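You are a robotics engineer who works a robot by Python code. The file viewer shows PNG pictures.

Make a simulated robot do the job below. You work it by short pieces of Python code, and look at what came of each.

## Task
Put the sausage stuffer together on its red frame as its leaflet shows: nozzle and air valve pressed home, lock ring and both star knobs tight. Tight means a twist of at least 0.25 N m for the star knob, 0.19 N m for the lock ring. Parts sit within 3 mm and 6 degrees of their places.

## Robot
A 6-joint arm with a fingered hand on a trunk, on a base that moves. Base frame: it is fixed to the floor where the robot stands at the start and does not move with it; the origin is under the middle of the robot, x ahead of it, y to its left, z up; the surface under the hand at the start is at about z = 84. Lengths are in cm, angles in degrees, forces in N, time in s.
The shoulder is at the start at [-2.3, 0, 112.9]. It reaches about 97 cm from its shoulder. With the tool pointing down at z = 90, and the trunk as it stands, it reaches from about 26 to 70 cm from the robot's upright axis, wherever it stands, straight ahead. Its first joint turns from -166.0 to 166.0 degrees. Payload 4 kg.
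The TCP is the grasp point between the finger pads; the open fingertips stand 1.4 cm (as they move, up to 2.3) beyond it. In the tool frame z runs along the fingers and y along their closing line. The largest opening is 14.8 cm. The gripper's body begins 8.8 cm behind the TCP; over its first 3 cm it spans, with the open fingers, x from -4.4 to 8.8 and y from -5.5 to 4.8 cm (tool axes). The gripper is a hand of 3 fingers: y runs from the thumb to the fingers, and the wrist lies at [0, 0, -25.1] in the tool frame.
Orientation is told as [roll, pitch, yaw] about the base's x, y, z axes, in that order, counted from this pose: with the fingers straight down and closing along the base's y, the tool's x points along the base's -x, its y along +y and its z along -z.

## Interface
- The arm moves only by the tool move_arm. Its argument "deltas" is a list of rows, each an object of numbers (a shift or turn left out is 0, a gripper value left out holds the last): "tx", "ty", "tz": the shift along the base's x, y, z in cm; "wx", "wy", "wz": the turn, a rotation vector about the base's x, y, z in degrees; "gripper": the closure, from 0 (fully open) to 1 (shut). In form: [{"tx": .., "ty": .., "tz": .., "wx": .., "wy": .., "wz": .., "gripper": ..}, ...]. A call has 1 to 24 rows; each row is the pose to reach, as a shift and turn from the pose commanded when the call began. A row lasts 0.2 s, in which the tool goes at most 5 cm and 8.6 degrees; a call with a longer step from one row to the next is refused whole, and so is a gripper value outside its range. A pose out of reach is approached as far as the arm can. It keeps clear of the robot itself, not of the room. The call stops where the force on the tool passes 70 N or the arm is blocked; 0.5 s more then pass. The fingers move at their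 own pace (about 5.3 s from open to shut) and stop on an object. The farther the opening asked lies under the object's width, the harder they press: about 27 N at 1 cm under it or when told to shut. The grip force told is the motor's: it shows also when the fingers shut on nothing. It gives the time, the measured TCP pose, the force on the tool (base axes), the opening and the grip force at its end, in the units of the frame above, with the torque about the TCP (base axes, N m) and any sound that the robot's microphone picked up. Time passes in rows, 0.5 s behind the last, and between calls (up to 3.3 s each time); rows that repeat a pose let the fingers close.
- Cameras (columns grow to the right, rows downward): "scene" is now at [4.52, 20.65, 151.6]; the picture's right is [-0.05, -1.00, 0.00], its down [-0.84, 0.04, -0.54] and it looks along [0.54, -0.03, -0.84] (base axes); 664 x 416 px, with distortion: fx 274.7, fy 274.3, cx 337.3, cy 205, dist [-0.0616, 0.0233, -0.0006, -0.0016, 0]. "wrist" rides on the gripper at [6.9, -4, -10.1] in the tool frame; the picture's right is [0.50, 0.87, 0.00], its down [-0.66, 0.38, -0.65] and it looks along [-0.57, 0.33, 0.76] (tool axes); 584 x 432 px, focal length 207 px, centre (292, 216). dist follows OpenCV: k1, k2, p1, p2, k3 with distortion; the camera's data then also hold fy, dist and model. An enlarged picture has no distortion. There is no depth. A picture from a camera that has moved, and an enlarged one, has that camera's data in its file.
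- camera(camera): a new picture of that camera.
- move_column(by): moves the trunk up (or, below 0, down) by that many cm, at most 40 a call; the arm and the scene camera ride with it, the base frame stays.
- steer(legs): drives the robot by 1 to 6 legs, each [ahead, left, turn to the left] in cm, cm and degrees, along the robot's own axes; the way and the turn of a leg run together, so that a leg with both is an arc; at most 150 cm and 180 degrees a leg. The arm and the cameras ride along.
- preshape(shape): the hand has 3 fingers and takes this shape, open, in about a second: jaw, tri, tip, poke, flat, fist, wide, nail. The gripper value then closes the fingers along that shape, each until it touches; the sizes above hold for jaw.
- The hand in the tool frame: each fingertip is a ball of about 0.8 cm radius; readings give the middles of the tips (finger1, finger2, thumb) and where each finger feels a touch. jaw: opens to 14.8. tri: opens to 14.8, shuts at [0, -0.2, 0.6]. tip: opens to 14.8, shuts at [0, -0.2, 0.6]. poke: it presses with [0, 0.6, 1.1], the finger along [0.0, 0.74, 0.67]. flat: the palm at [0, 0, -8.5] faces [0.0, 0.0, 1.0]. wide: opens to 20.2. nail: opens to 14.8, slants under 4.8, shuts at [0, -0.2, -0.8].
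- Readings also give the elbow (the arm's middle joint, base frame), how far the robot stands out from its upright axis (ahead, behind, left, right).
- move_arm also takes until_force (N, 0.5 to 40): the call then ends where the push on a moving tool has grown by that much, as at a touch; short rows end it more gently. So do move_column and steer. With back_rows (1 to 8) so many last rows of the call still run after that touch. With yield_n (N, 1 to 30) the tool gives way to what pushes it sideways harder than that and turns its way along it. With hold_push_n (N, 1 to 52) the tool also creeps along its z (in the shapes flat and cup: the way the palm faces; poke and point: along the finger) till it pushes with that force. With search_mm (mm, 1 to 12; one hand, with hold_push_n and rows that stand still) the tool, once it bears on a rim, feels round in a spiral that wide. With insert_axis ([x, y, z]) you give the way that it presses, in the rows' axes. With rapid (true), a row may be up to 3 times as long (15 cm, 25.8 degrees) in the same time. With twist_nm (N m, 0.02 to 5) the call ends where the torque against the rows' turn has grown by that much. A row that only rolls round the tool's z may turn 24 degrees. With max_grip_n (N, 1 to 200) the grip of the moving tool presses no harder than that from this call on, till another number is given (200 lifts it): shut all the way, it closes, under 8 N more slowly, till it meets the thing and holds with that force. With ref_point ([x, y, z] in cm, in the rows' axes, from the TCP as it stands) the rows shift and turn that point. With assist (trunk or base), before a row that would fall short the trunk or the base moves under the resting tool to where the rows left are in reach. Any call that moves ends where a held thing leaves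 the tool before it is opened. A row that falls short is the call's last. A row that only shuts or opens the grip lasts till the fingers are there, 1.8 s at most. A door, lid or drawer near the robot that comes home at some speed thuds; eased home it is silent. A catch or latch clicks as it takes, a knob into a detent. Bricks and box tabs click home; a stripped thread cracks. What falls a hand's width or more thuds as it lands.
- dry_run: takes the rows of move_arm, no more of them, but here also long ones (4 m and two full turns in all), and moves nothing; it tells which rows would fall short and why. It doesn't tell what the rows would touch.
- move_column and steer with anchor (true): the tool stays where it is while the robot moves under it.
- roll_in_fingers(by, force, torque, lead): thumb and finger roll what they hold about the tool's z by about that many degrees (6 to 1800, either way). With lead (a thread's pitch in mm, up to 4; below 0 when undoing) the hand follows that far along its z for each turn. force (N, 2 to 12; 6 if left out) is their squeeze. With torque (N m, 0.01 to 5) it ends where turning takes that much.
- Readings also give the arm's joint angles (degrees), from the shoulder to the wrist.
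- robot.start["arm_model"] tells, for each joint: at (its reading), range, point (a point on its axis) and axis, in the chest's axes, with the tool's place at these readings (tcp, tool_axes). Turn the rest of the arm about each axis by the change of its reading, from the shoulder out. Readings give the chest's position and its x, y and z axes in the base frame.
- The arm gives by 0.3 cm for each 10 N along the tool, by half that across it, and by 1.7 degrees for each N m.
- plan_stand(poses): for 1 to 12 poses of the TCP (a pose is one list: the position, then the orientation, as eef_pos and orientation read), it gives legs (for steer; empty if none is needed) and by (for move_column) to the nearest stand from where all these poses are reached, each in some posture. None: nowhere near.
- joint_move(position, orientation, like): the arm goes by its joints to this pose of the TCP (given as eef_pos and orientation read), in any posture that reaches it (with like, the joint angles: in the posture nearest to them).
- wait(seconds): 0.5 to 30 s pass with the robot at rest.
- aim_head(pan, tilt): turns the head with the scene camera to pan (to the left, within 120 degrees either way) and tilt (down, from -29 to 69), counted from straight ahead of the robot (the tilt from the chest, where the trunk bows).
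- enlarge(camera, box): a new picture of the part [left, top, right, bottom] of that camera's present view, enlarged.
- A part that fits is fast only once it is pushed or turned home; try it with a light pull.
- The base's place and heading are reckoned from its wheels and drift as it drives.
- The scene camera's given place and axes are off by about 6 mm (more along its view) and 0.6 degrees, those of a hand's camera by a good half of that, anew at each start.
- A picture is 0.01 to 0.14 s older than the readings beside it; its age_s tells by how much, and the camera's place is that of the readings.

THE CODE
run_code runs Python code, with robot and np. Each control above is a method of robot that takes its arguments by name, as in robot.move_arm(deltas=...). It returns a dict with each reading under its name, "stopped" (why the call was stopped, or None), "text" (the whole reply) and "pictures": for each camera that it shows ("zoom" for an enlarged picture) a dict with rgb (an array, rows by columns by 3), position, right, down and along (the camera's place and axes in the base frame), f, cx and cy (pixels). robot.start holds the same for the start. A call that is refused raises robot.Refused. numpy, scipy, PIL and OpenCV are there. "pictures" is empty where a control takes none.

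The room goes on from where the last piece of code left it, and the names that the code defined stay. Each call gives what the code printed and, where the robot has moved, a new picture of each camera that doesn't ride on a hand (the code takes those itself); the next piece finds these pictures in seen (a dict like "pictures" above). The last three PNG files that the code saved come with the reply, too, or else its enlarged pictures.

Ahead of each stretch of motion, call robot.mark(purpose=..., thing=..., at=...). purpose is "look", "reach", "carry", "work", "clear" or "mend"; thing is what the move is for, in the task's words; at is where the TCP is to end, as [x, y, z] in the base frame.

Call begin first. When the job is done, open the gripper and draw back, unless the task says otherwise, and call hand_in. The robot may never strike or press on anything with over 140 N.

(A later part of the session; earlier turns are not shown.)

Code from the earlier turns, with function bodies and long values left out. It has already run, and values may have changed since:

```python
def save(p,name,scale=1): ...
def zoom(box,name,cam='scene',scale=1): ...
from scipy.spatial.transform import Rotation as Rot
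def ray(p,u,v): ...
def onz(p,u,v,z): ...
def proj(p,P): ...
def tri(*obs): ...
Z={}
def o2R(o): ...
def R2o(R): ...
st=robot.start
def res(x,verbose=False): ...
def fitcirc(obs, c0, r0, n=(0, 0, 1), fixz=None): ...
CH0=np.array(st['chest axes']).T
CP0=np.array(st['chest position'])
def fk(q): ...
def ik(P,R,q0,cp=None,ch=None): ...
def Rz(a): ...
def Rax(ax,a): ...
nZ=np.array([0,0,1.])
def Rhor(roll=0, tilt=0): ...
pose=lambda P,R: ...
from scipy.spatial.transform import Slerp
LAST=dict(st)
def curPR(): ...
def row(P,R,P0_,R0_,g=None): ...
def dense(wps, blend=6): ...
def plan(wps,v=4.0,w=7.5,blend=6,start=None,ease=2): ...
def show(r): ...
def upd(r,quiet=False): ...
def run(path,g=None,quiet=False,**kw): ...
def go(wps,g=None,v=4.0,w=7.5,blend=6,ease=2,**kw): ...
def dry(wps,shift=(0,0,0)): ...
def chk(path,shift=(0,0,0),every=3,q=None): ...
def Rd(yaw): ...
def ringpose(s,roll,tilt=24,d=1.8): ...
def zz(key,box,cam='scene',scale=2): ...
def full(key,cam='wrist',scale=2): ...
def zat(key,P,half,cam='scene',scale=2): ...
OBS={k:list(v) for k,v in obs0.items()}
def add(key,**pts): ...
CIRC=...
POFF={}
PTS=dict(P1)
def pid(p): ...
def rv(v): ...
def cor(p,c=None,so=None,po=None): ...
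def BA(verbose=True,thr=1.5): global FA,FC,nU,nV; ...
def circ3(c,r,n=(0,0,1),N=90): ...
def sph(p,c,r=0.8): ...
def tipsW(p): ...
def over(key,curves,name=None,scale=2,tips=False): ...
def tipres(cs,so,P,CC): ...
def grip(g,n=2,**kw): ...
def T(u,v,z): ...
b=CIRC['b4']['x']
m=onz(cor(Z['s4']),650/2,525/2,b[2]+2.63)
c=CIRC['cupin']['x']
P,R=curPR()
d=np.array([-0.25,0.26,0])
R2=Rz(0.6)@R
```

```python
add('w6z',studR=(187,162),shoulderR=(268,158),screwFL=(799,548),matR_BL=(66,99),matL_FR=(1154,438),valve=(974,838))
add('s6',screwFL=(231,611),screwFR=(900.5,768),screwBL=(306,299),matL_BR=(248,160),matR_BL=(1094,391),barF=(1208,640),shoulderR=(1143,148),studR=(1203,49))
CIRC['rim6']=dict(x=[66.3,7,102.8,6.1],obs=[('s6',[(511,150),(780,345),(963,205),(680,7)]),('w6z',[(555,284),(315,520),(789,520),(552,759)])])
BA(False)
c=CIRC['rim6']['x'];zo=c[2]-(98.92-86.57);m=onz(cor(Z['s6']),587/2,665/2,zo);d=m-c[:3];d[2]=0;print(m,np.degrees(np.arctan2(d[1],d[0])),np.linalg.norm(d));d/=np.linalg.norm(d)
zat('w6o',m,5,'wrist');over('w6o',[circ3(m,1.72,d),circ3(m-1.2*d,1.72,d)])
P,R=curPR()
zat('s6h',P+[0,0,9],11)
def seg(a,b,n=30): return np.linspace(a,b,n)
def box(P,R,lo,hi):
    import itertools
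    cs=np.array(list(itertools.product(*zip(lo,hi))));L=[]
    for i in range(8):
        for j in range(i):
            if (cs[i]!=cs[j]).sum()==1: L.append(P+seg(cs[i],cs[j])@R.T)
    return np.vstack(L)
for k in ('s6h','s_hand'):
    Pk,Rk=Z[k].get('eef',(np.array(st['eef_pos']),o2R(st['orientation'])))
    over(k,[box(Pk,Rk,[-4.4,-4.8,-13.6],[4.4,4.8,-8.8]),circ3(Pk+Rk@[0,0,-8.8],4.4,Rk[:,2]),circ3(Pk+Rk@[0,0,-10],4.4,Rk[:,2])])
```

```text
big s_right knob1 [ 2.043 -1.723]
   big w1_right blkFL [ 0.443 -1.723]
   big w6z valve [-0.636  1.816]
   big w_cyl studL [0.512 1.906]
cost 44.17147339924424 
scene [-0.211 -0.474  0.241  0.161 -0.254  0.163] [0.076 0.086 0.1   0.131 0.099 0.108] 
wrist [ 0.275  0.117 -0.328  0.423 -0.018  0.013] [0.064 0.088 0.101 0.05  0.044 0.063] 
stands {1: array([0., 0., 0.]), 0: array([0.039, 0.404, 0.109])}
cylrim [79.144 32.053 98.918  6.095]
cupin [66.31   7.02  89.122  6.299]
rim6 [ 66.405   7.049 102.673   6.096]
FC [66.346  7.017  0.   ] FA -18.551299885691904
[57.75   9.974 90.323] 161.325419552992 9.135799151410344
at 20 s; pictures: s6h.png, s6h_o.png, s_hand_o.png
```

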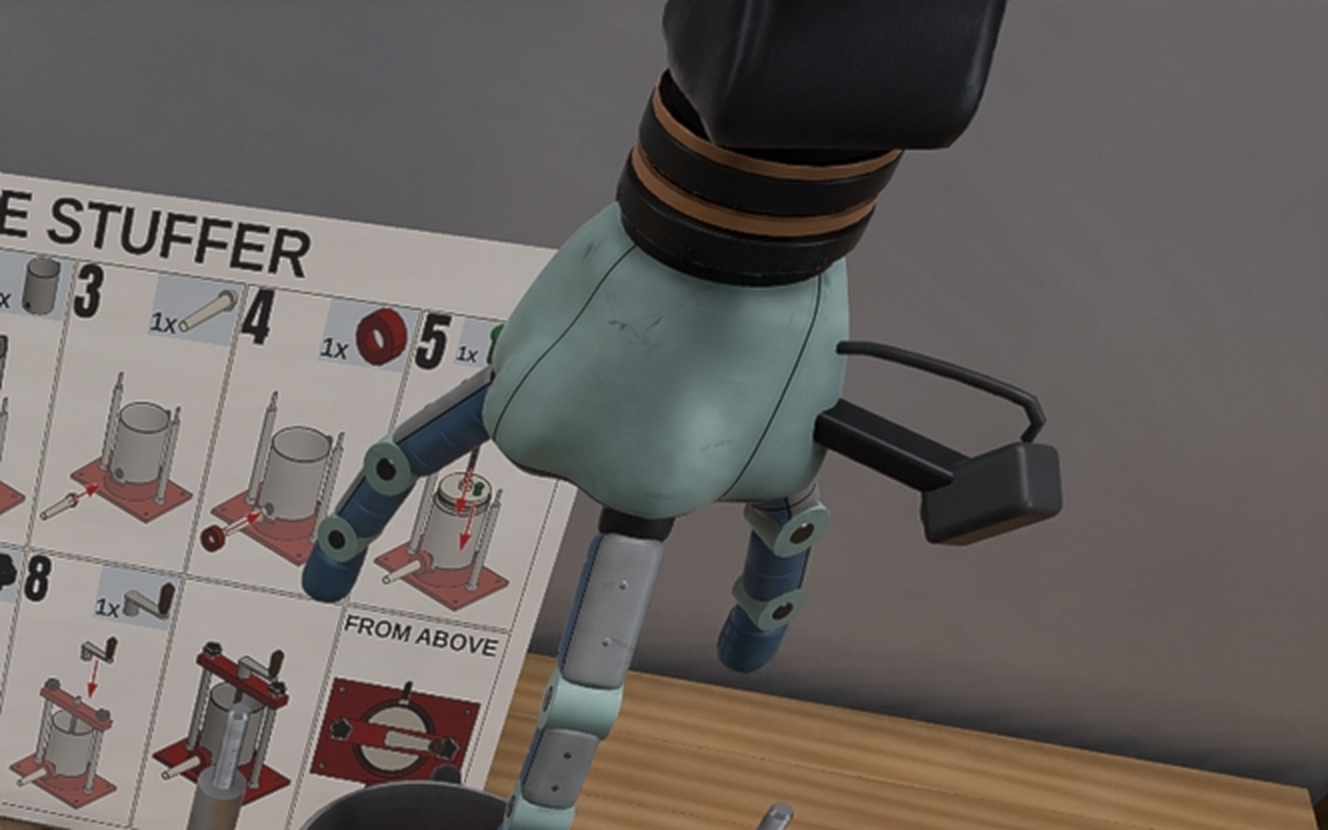

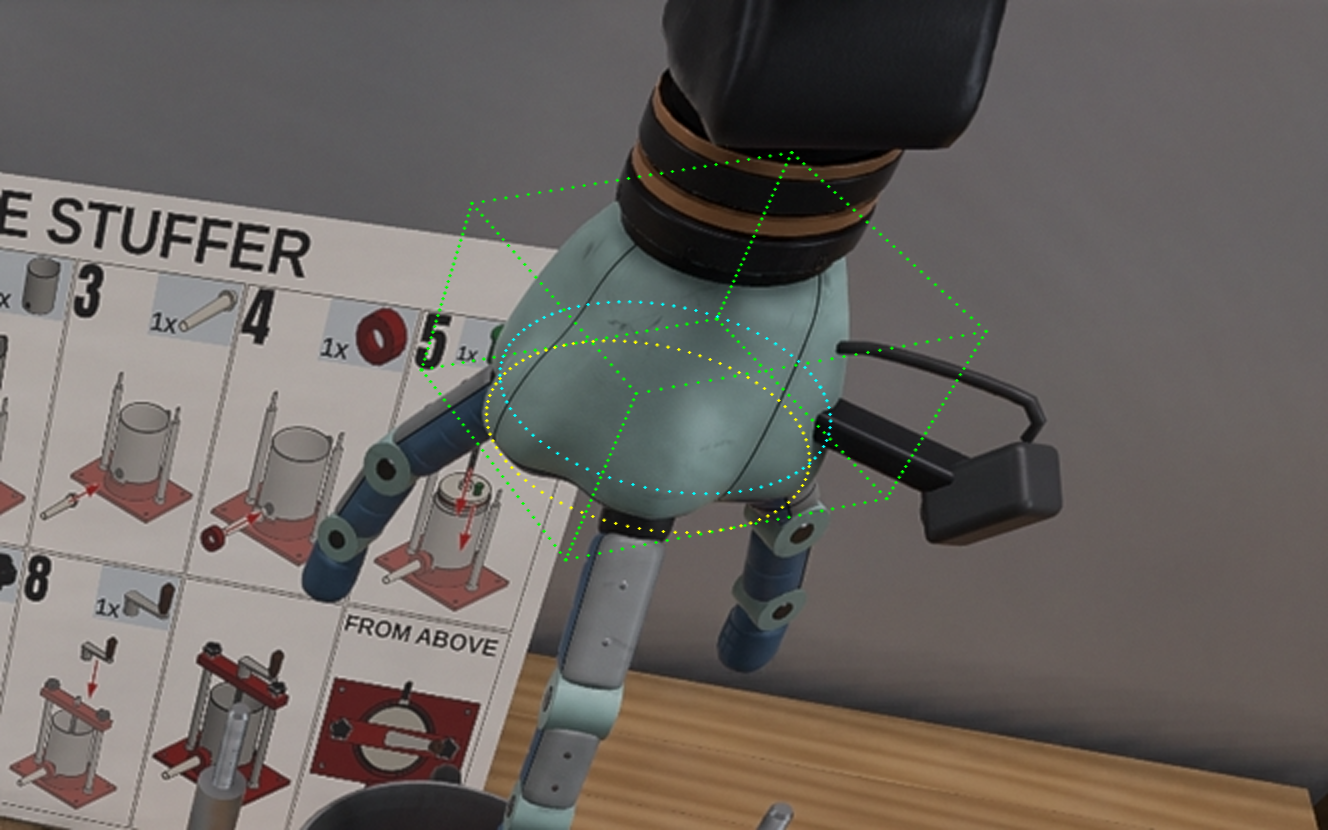

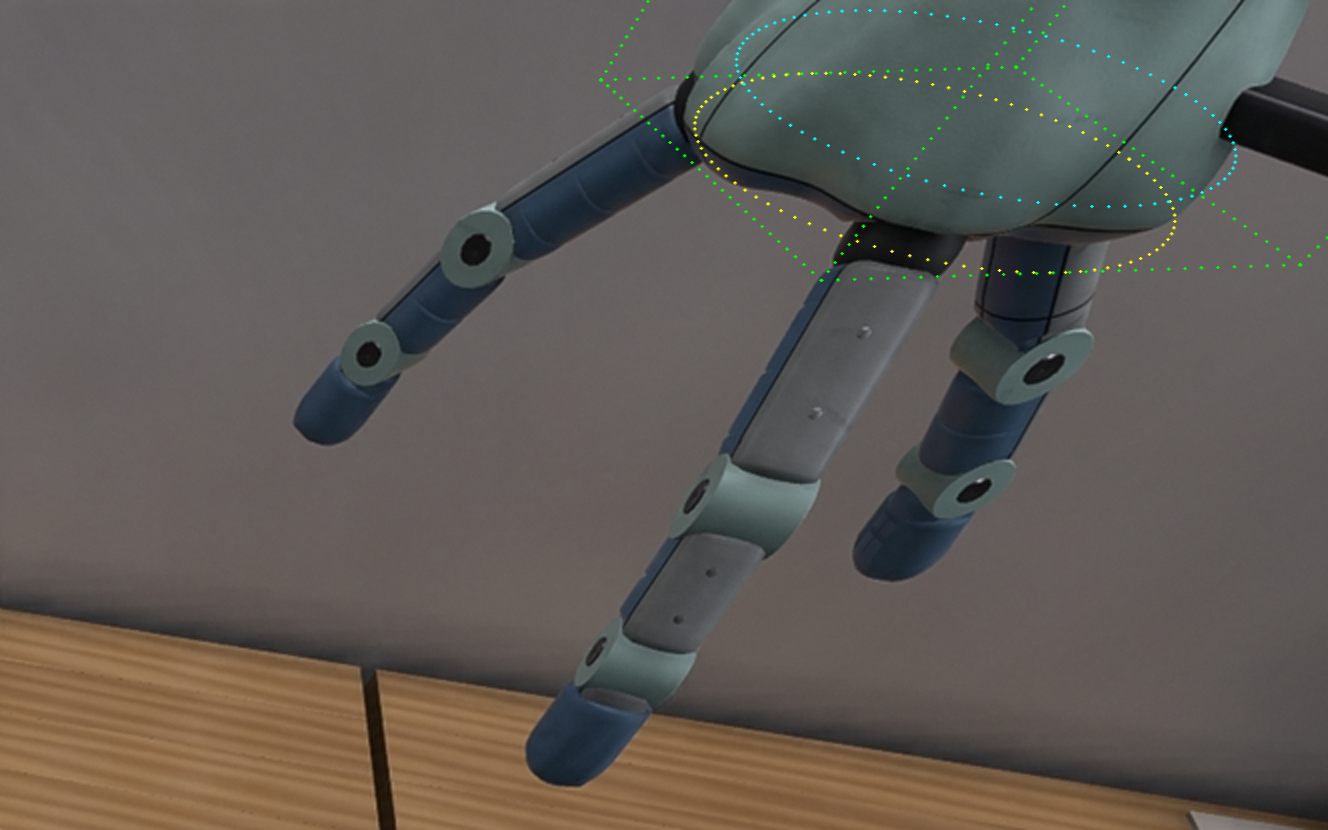

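```python
M=m.copy();AXO=d.copy()   # outlet mouth and outward axis
def Rhor(roll=0,tilt=0):
    z=-AXO;y=-nZ;x=np.cross(y,z);R=np.stack([x,y,z],1)
    return Rax(z,roll)@Rax(np.cross(nZ,z),tilt)@R
def orb(s,roll,tilt=26,yf=1.78):
    R=Rhor(roll,tilt);return M+s*AXO-R@np.array([0,yf,0.65]),R
def segd(a,b,c,d):
    A=np.linspace(a,b,40);B=np.linspace(c,d,40);return np.linalg.norm(A[:,None]-B[None],axis=2).min()
def evalstand(b,h):
    cp=Rz(h)@CP0+[*b,0];ch=Rz(h)@CH0;cam=Rz(h)@[4.52,20.65,151.6]+[*b,0]
    print('stand',b,h)
    for nm,(P,R) in dict(ax15=(M+14.5*AXO,Rhor()),ax6=(M+6*AXO,Rhor()),ax2=(M+2.5*AXO,Rhor()),oL=orb(.5,-55),o0=orb(.5,0),oR=orb(.5,55),ring=([35.5,-23.5,86.4],Rd(-70)),noz=([49.9,-26.4,92],Rd(-70))).items():
        q,e=ik(P,R,[0,20,0,90,0,60,-40] if nm in('ring','noz') else [-40,50,0,120,-120,90,0],cp,ch)
        pts=cp+fk(q)[2]@ch.T
        print('  ',nm,np.round(q),round(e,2),'sight',round(min(segd(cam,M,pts[1],pts[3]),segd(cam,M,pts[3],pts[4]),segd(cam,M,pts[4],pts[5])),1))
for b,h in [((5,-4),0),((10,-6),0),((0,0),0),((8,-10),0),((8,-6),-18)]: evalstand(b,h)
```

```text
stand (5, -4) 0
   ax15 [ -53.   61.    0.  127. -107.  100.   10.] 0.0 sight 9.5
   ax6 [ -40.   60.    0.  122. -121.   98.    4.] 0.0 sight 3.5
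   ax2 [ -36.   59.    0.  119. -126.   96.    1.] 0.0 sight 1.3
   oL [-39.  53.   0. 103. -97.  77. -77.] 0.0 sight 0.7
   o0 [ -32.   39.    0.  124. -124.   61.  -12.] 0.0 sight 1.2
   oR [ -20.   46.    0.  134. -163.   82.   57.] 0.0 sight 5.8
   ring [ 31.  26.   0. 129.  11.  20. -61.] 0.0 sight 26.2
   noz [ 26.  32.   0.  99.   5.  43. -49.] 0.0 sight 25.8
stand (10, -6) 0
   ax15 [-62.  63.   0. 128. -98.  99.  13.] 0.0 sight 12.0
   ax6 [ -48.   61.    0.  125. -112.   99.    8.] 0.0 sight 5.6
   ax2 [ -43.   60.    0.  123. -118.   98.    5.] 0.0 sight 3.1
   oL [-45.  52.   0. 108. -92.  80. -73.] 0.0 sight 1.7
   o0 [ -38.   39.    0.  129. -120.   64.   -9.] 0.0 sight 2.2
   oR [ -26.   47.    0.  140. -157.   89.   60.] 0.0 sight 3.8
   ring [  32.   22.    0.  138.  196.  -14. -248.] 0.0 sight 26.2
   noz [ 26.  26.   0. 111.   5.  37. -51.] 0.0 sight 25.5
stand (0, 0) 0
   ax15 [ -42.   60.    0.  127. -118.  100.    9.] 0.0 sight 6.5
   ax6 [ -31.   59.    0.  119. -130.   96.    1.] 0.0 sight 1.0
   ax2 [ -27.   59.    0.  116. -134.   93.   -1.] 0.0 sight 0.8
   oL [ -32.   53.    0.  100. -103.   74.  -79.] 0.0 sight 0.8
   o0 [ -24.   40.    0.  119. -131.   56.  -14.] 0.0 sight 0.4
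   oR [ -11.   46.    0.  127. -172.   76.   56.] 0.0 sight 7.9
   ring [ 32.  31.   0. 116.   9.  27. -59.] 0.0 sight 26.4
   noz [ 27.  39.   0.  84.   4.  50. -50.] 0.0 sight 26.1
stand (8, -10) 0
   ax15 [-62.  62.   0. 121. -99.  97.   5.] 0.0 sight 11.6
   ax6 [ -50.   61.    0.  118. -112.   96.    1.] 0.0 sight 5.7
   ax2 [ -45.   60.    0.  116. -116.   95.   -1.] 0.0 sight 3.5
   oL [-46.  55.   0.  99. -90.  80. -80.] 0.0 sight 2.2
   o0 [ -41.   41.    0.  121. -114.   63.  -15.] 0.0 sight 2.6
   oR [ -31.   47.    0.  134. -152.   83.   57.] 0.0 sight 3.0
   ring [ 24.  21.   0. 138.  13.  14. -57.] 0.0 sight 25.8
   noz [ 21.  26.   0. 111.   4.  37. -44.] 0.0 sight 25.5
stand (8, -6) -18
   ax15 [ -76.   64.    0.  128. -102.  100.   12.] 0.0 sight 14.3
   ax6 [ -62.   62.    0.  124. -116.  100.    6.] 0.0 sight 7.3
   ax2 [ -57.   62.    0.  121. -122.   99.    3.] 0.0 sight 4.7
   oL [-60.  54.   0. 107. -95.  80. -75.] 0.0 sight 3.9
   o0 [ -53.   40.    0.  127. -122.   64.  -11.] 0.0 sight 1.0
   oR [ -41.   48.    0.  137. -160.   87.   57.] 0.0 sight 4.1
   ring [ 14.  22.   0. 135.   6.  16. -58.] 0.0 sight 26.0
   noz [  8.  27.   0. 107.   2.  39. -47.] 0.0 sight 25.3
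at 20 s; pictures: none, as the robot has not moved
```

```python
robot.mark(purpose='reach',thing='nozzle',at=[49.9,-26.4,91.2])
upd(robot.steer(legs=[[-13.5,-17,0]]),True);print(LAST['text']);STAND=2
zat('s7_plate',T(-3,0,95),15)
go([([49.9,-26.4,108],Rd(-20)),([49.9,-26.4,101.5],Rd(-20))],g=0.6,blend=4,v=3.2)
zat('w8',[50,-24,90],12,'wrist');zat('s8',[50,-22,90],20)
```

```text
t: 22.0
eef_pos: [52.88, -9.96, 113.75]
orientation: [0.0, -0.3, 12.2]
contact_force: [-0.1, 1.2, -0.5]
ft_torque: [0.01, 0.0, -0.01]
grip_width: 14.27
finger_force: 0.1
shape: jaw
fingertips: [[6.9, 4.0, 0.57], [-6.88, 4.07, 0.62], [-0.01, -8.08, 0.68]]
joint angles: [5.0, 10.6, 0.0, 92.6, 0.8, 69.2, -107.3]
elbow: [19.23, -7.11, 147.55]
trunk travel left (down, up): [-27.8, 3.8]
robot x, y, heading: [6.83, -6.42, 0.1]
stands out: [53.7, 27.5, 33.7, 26.0]
chest position: [1.17, -6.17, 113.31]
chest axes: [[0.9917, 0.0021, -0.1283], [-0.0021, 1.0, 0.0003], [0.1283, 0.0, 0.9917]]
head pan, tilt: [-2.8, 57.0]
t: 24.4 | eef_pos: [49.9, -26.36, 101.58] | orientation: [0.2, 0.1, -19.9] | contact_force: [-0.4, -0.3, 0.7] | ft_torque: [-0.02, -0.02, 0.04] | grip_width: 5.91 | finger_force: 0.0 | fingertips: [[3.26, 1.94, 0.58], [-3.24, 1.94, 0.59], [-0.03, -3.68, 0.6]] | joint angles: [25.0, 20.4, 0.0, 100.3, 4.1, 52.9, -97.3] | joints allow a turn about the tool's z of: [270.0, -70.0]
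at 24 s; pictures: scene, s7_plate.png, w8.png, s8.png
```

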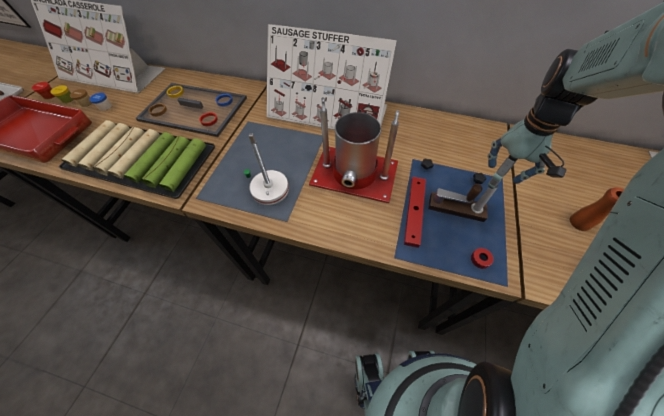

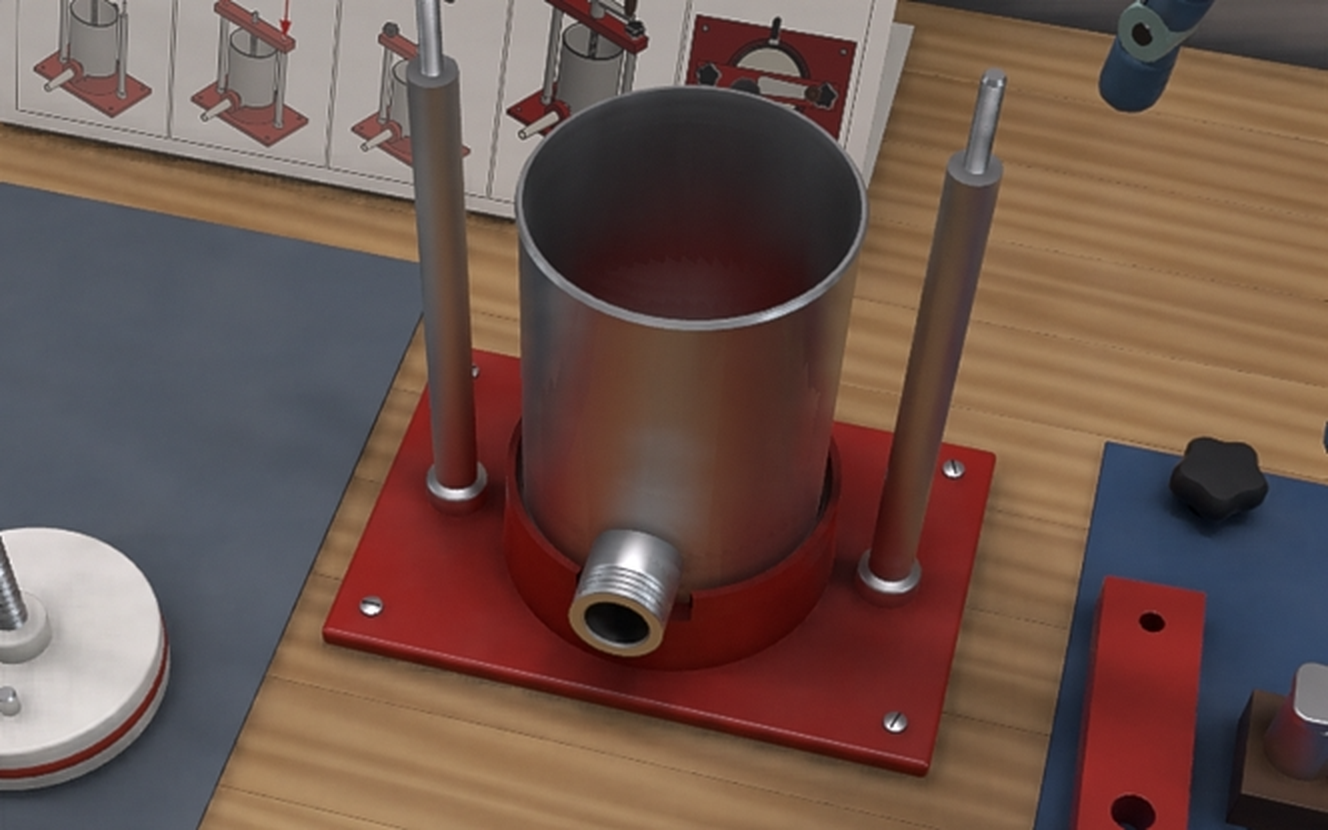

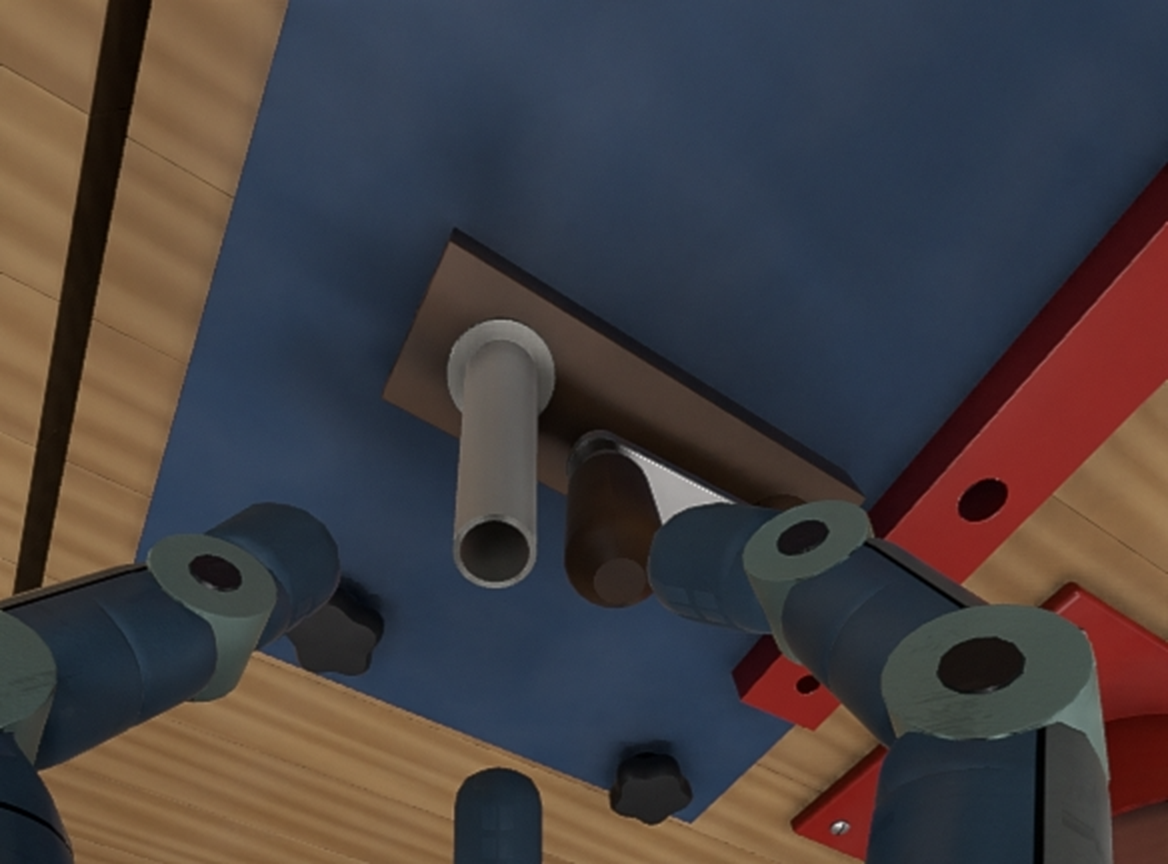

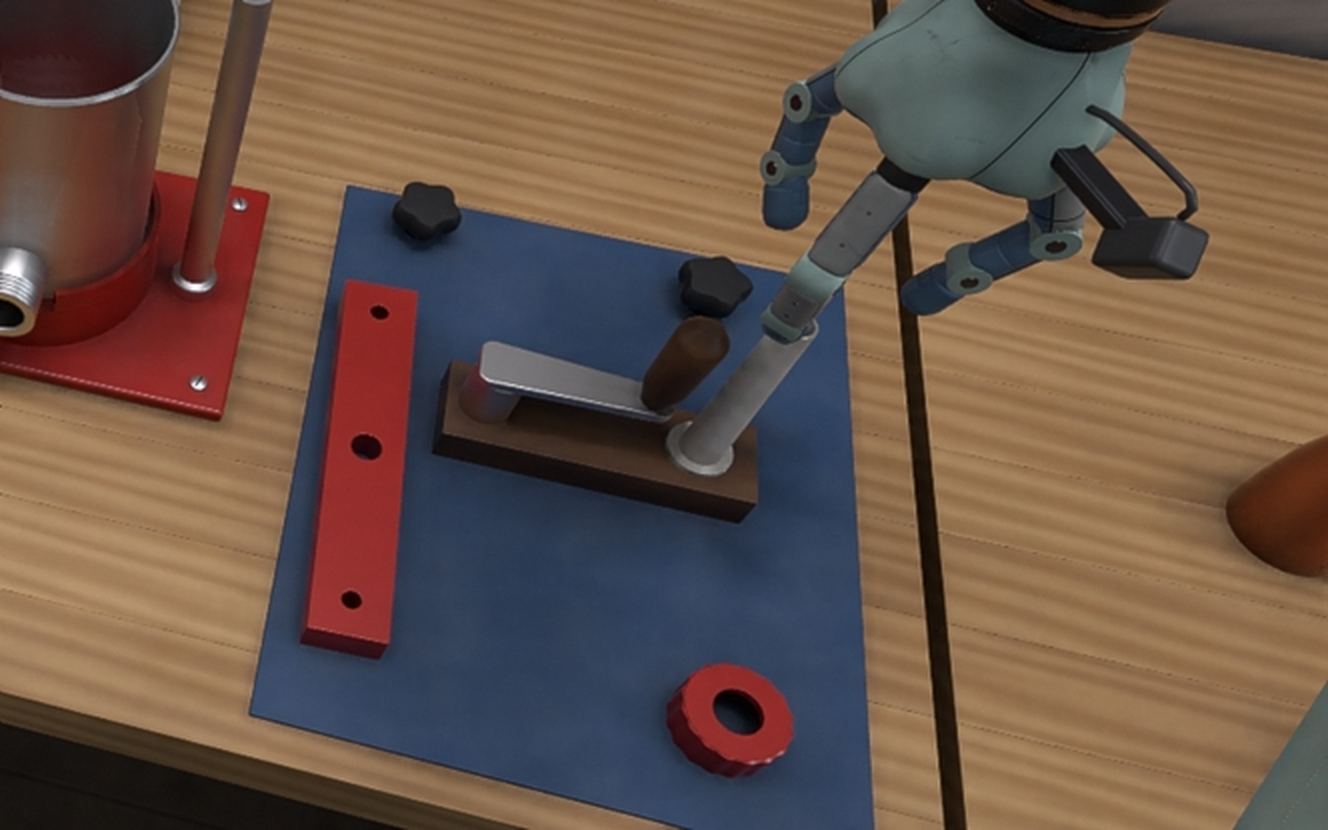

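```python
add('s7_plate',screwFL=(371,605.5),screwFR=(895,721.5),screwBR=(954,468),matR_BL=(1106,442),barF=(1152,622),studR=(993,75),shoulderR=(975,167),shoulderL=(433,70),mouth2=(616,623))
add('s6',mouth2=(587,665))
add('w8',noztip=(495,551),nozfl=(501,372),blkFR=(450,241),barM=(983,500),screwBR=(840,828),matR_BL=(693,822),crankh=(618,580))
add('s8',barF=(379.5,312),barM=(366.5,446.5),barN=(351,599.5),matR_FL=(250,714),matR_BL=(347,185),ring=(738,711.5),blkFR=(758,501),screwFR=(198,383),screwBR=(240,204))
CIRC['rim6']['obs'].append(('s7_plate',[(515,207),(700,331),(869,207),(690,85)]))
OBS['knob1']=[o for o in OBS['knob1'] if o[0]!='s_right']
BA(False)
for k in ('noztip','nozfl','crankh','ring','mouth2','matR_FL'): print(k,PTS[k])
print(POFF[pid(Z['w8'])])
P,R=curPR()
for nm,a,b in (('thumb dist',(215,572),(969,282)),):
    X,e=tri((cor(Z['w8']),a[0]/2,a[1]/2),(cor(Z['s8']),b[0]/2,b[1]/2));print(nm,R.T@(X-P),e)
def onplane(p,u,v,c,n):
    o,d=ray(p,u,v);return o+d*((np.array(c)-o)@n)/(d@n)
X=onplane(cor(Z['s8']),1057/2,245/2,P+R@[1.0,0,0],R[:,0]);print('thumb mid',R.T@(X-P))
t=np.array([.5,-.866,0]);rad=np.array([.866,.5,0])
for uv,o in (((802,537),.85),((981,664),1.0)):
    X=R.T@(onplane(cor(Z['w8']),uv[0]/2,uv[1]/2,P+R@(o*t),R@t)-P);print(X@rad,X[2])
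```

```text
big s1_right blkFL [-1.572 -0.507]
   big w1_plate matR_BL [1.557 0.171]
   big w1_right blkFL [ 0.473 -1.732]
   big w6z valve [-0.604  1.879]
   big w8 nozfl [0.212 3.135]
   big w_cyl studL [0.482 1.969]
   big w_cyl shoulderR [0.406 1.547]
cost 49.088511371089176 
scene [-0.214 -0.5    0.219  0.201 -0.263  0.164] [0.071 0.08  0.091 0.123 0.094 0.103] 
wrist [ 0.28   0.142 -0.34   0.414 -0.022  0.019] [0.061 0.084 0.091 0.049 0.042 0.063] 
stands {2: array([0., 0., 0.]), 0: array([0.157, 0.355, 0.257]), 1: array([ 0.093, -0.048,  0.148])}
cylrim [79.154 32.031 98.93   6.093]
cupin [66.397  6.971 89.139  6.296]
rim6 [ 66.5     6.982 102.661   6.104]
FC [66.432  6.966  0.   ] FA -18.382720839579733
noztip [ 50.011 -26.368  97.261]
nozfl [ 50.006 -26.375  86.604]
crankh [ 51.142 -23.297  95.664]
ring [ 35.651 -23.611  86.207]
mouth2 [57.888  9.858 90.261]
matR_FL [37.506 -1.134 84.015]
[ 0.002  0.003  0.002 -0.002 -0.02   0.009]
thumb dist [ 0.511 -4.324 -1.12 ] [0.0, 0.0]
thumb mid [ 1.    -5.697 -4.574]
5.004540568997507 -1.234156682536633
5.754666158373247 -4.445959746115742
at 24 s; pictures: none, as the robot has not moved
```

```python
OBS['nozfl']=OBS['nozfl'][:-1]
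go([([50.0,-26.37,98],Rd(-20.2)),([50.0,-26.37,91.3],Rd(-20.2))],g=0.77,v=2.2,blend=1)
grip(1.0,2,max_grip_n=22)
zat('w9',[50,-26.4,91],7,'wrist');zat('s9',[50,-25,90],9)
```

```text
t: 26.2 | eef_pos: [50.04, -26.46, 91.13] | orientation: [-0.4, 0.0, -20.4] | contact_force: [-0.5, -0.5, 0.1] | ft_torque: [0.0, -0.01, 0.01] | grip_width: 3.46 | finger_force: 0.1 | fingertips: [[2.13, 1.3, 0.6], [-2.12, 1.26, 0.61], [0.05, -2.51, 0.57]] | joint angles: [24.2, 30.1, 0.0, 104.1, 4.3, 39.1, -96.9] | joints allow a turn about the tool's z of: [270.0, -70.0]
t: 27.9 | eef_pos: [50.03, -26.45, 91.16] | orientation: [-0.4, 0.0, -20.4] | contact_force: [0.0, -0.4, -0.1] | mean force: [0.03, -0.04, 0.29] | ft_torque: [-0.01, 0.01, -0.01] | grip_width: 1.54 | finger_force: 15.2 | fingertips: [[1.34, 0.91, 0.63], [-1.09, 0.63, 0.63], [0.04, -1.52, 0.43]] | touch: [[1.05, 0.58, 0.55], [-0.73, 0.43, 0.59], [0.06, -0.96, 0.57]] | joint angles: [24.2, 30.1, 0.0, 104.1, 4.3, 39.1, -96.9] | joints allow a turn about the tool's z of: [270.0, -70.0]
at 28 s; pictures: scene, w9.png, s9.png
```

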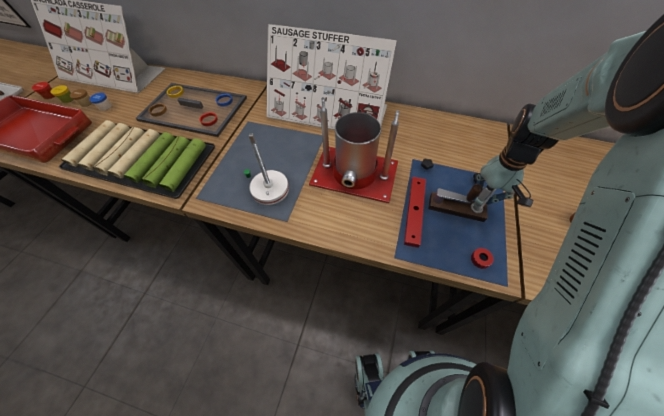

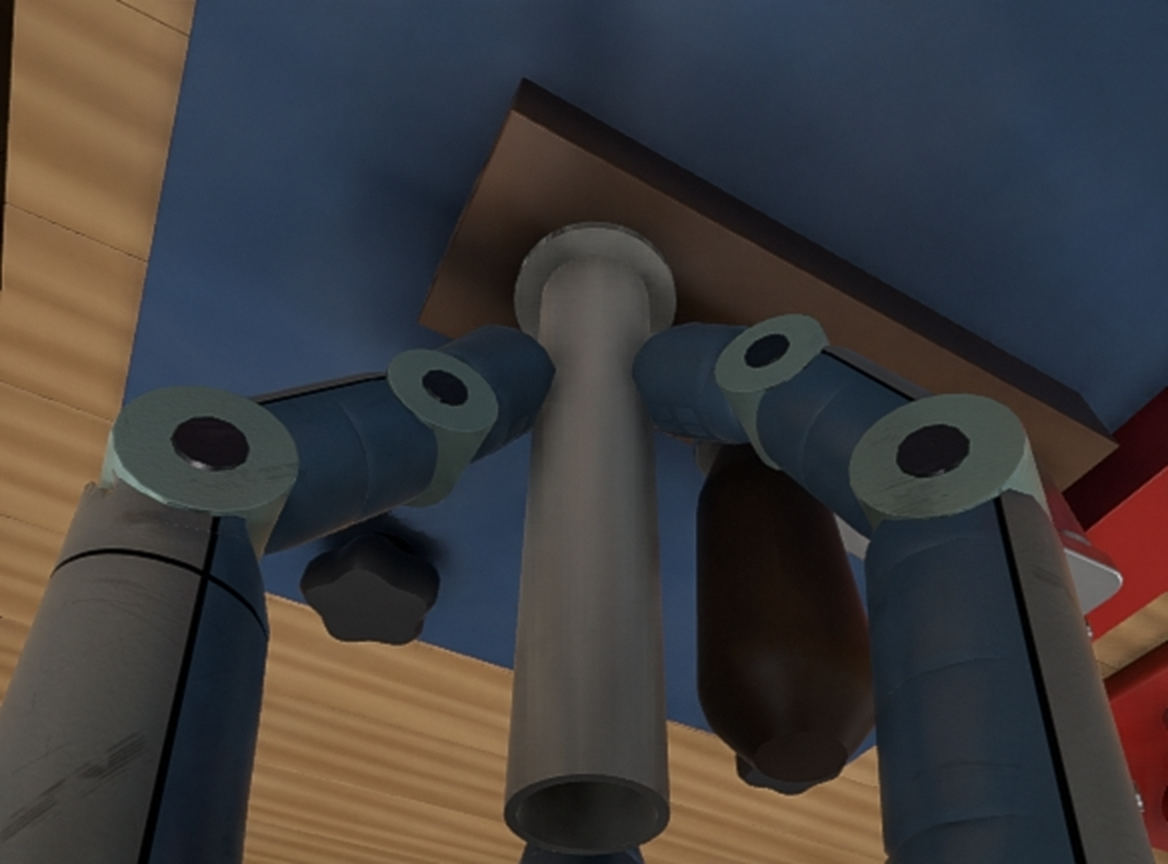

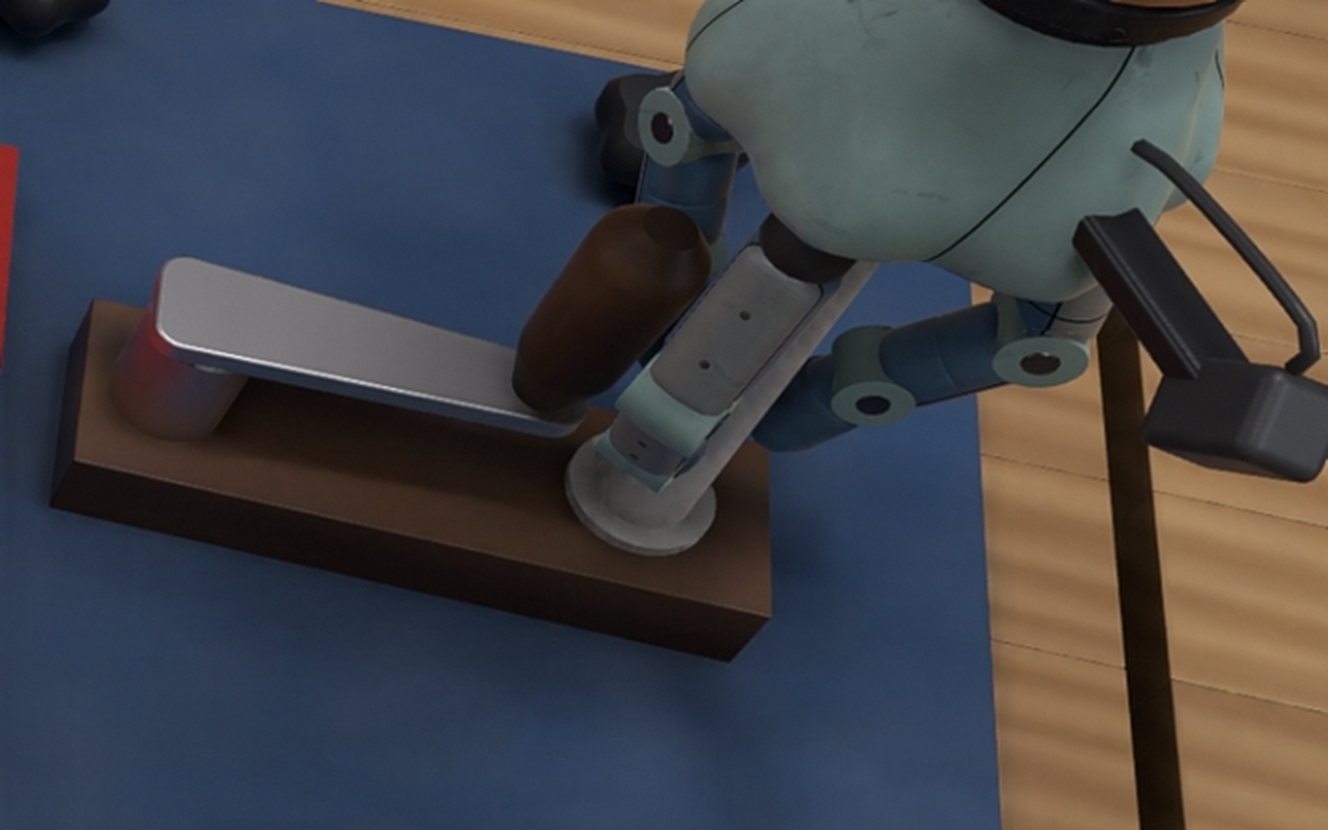

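```python
M=PTS['mouth2'].copy();M[2]=90.3;AXO=M-CIRC['rim6']['x'][:3];AXO[2]=0;AXO/=np.linalg.norm(AXO);print(M,AXO,np.degrees(np.arctan2(AXO[1],AXO[0])))
def chest(): return np.array(LAST['chest position']),np.array(LAST['chest axes']).T
def fkw(q):
    cp,ch=chest();p,R,pts=fk(q);U,_,Vt=np.linalg.svd(ch@R);return cp+ch@p,U@Vt
def jpath(A,qa0,B,qb0,n=6):
    qa,e1=ik(*A,qa0,*chest());qb,e2=ik(*B,qb0,*chest());print(np.round(qa),np.round(qb),e1,e2)
    return [A]+[fkw(qa+(qb-qa)*t) for t in np.linspace(0,1,n+1)[1:-1]]+[B]
P,R=curPR()
QH=[-45,55,0,120,-115,95,0]
w=[(P+[0,0,2.5],R)]+jpath((P+[-.6,-1.2,13],R),LAST['joint angles'],(M+11*AXO+4*nZ,Rhor()),QH)+[(M+8.7*AXO,Rhor())]
for a,b in w: print(a,b[:,2],a+6*b[:,2])
```

```text
[57.888  9.858 90.3  ] [-0.948  0.317  0.   ] 161.52858797331
[ 27.  18.   0.  99.   3.  56. -98.] [ -51.   54.    0.  128. -110.   98.    5.] 5.651963441208023e-07 3.175928552981342e-07
[ 50.03 -26.45  93.66] [-0.002 -0.007 -1.   ] [ 50.015 -26.489  87.66 ]
[ 49.43 -27.65 104.16] [-0.002 -0.007 -1.   ] [ 49.415 -27.689  98.16 ]
[ 44.08  -22.175  97.995] [-0.346 -0.189 -0.919] [ 42.006 -23.312  92.481]
[ 40.859 -19.696  95.695] [-0.462 -0.526 -0.714] [ 38.088 -22.85   91.409]
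[ 41.725 -17.343  95.673] [-0.276 -0.845 -0.457] [ 40.071 -22.416  92.929]
[ 45.621 -11.698  96.17 ] [ 0.148 -0.964 -0.223] [ 46.511 -17.479  94.833]
[48.932 -1.035 95.88 ] [ 0.628 -0.776 -0.064] [52.699 -5.69  95.495]
[47.454 13.344 94.3  ] [ 0.948 -0.317  0.   ] [53.145 11.443 94.3  ]
[49.636 12.615 90.3  ] [ 0.948 -0.317  0.   ] [55.327 10.714 90.3  ]
at 28 s; pictures: none, as the robot has not moved
```

```python
def slerp(A,B,t): return Slerp([0,1],Rot.from_matrix([A,B]))([t]).as_matrix()[0]
w=[(P+[0,0,2.5],R),(P+[-.9,-1.0,14.5],R),(np.array([45,2,102.]),slerp(R,Rhor(),0.3)),(M+10*AXO+4*nZ,slerp(R,Rhor(),0.85)),(M+8.7*AXO,Rhor())]
path=plan(w,blend=[1,3,8,3]);print(len(path));chk(path,every=2)
print(robot.dry_run(deltas=[row(a,b,P,R) for a,b in path[1::2]+[path[-1]]])['text'])
```

```text
24
   0 [ 50.  -26.5  92.7] [ 24.  28.   0. 104.   4.  41. -97.] 0.0
   2 [ 49.6 -27.   99.8] [ 25.  21.   0. 102.   4.  50. -97.] 0.0
   4 [ 48.7 -24.1 105.2] [ 22.  13.   0. 105.   0.  53. -94.] 0.0
   6 [ 47.6 -16.3 104.3] [  9.   7.   0. 116. -12.  43. -78.] 0.0
   8 [ 46.5  -8.5 103.3] [ -7.   4.   0. 124. -29.  40. -55.] 0.0
   10 [ 45.7  -0.8 102. ] [-24.   7.   0. 126. -45.  44. -32.] 0.0
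   12 [ 45.9   3.5 100.4] [-35.  14.   0. 127. -61.  50. -15.] 0.0
   14 [46.3  6.2 99. ] [-42.  21.   0. 127. -74.  57.  -5.] 0.0
   16 [47.1  8.7 97.4] [-47.  30.   0. 127. -85.  66.   1.] 0.0
   18 [47.8 11.1 95.6] [-51.  40.   0. 126. -93.  76.   4.] 0.0
   20 [48.6 12.7 93.5] [ -51.   49.    0.  124. -102.   86.    5.] 0.0
   22 [49.5 12.7 90.8] [ -48.   59.    0.  123. -111.   96.    6.] 0.0
   23 [49.6 12.6 90.3] [ -47.   61.    0.  123. -113.   98.    6.] 0.0
every row is in reach
fingertips at the last pose, as now bent (base frame): [[49.7, 11.2, 89.4], [50.5, 13.6, 89.7], [50.1, 12.6, 91.8]]
at 28 s; pictures: scene
```

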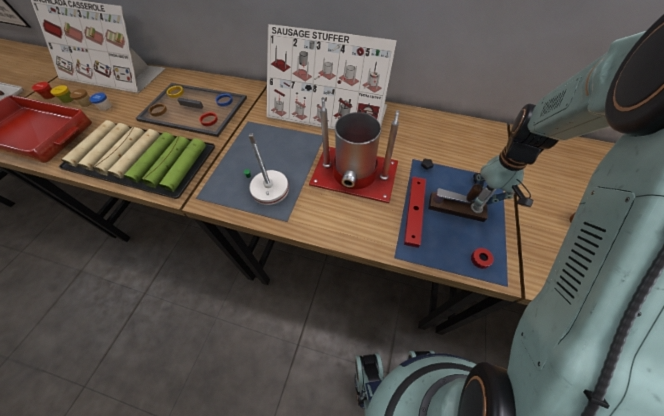

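```python
robot.mark(purpose='carry',thing='nozzle',at=[float(x) for x in M+4.9*AXO])
path=[(P+[0,0,0.6],R)]+plan(w,v=4.2,w=7.9,blend=[1,3,8,3],start=(P+[0,0,0.6],R));print(len(path))
run(path)
P,R=curPR()
full('w10f');zat('w10',P+5.5*R[:,2],5.5,'wrist');zat('s10',M+4*AXO,9)
```

```text
24
t: 33.3 | eef_pos: [49.51, 12.86, 90.35] | orientation: [-89.7, 0.1, 71.8] | contact_force: [-0.1, 0.5, -0.6] | ft_torque: [0.0, -0.02, 0.02] | grip_width: 1.55 | finger_force: 15.5 | fingertips: [[1.52, 0.74, 0.54], [-1.1, 0.57, 0.54], [0.04, -1.47, 0.61]] | touch: [[1.09, 0.63, 0.59], [-0.58, 0.41, 0.56], [0.12, -0.99, 0.59]] | joint angles: [-47.5, 60.4, 0.0, 122.9, -113.7, 98.0, 5.3] | joints allow a turn about the tool's z of: [160.0, -170.0]
at 33 s; pictures: scene, w10f.png, w10.png, s10.png
```

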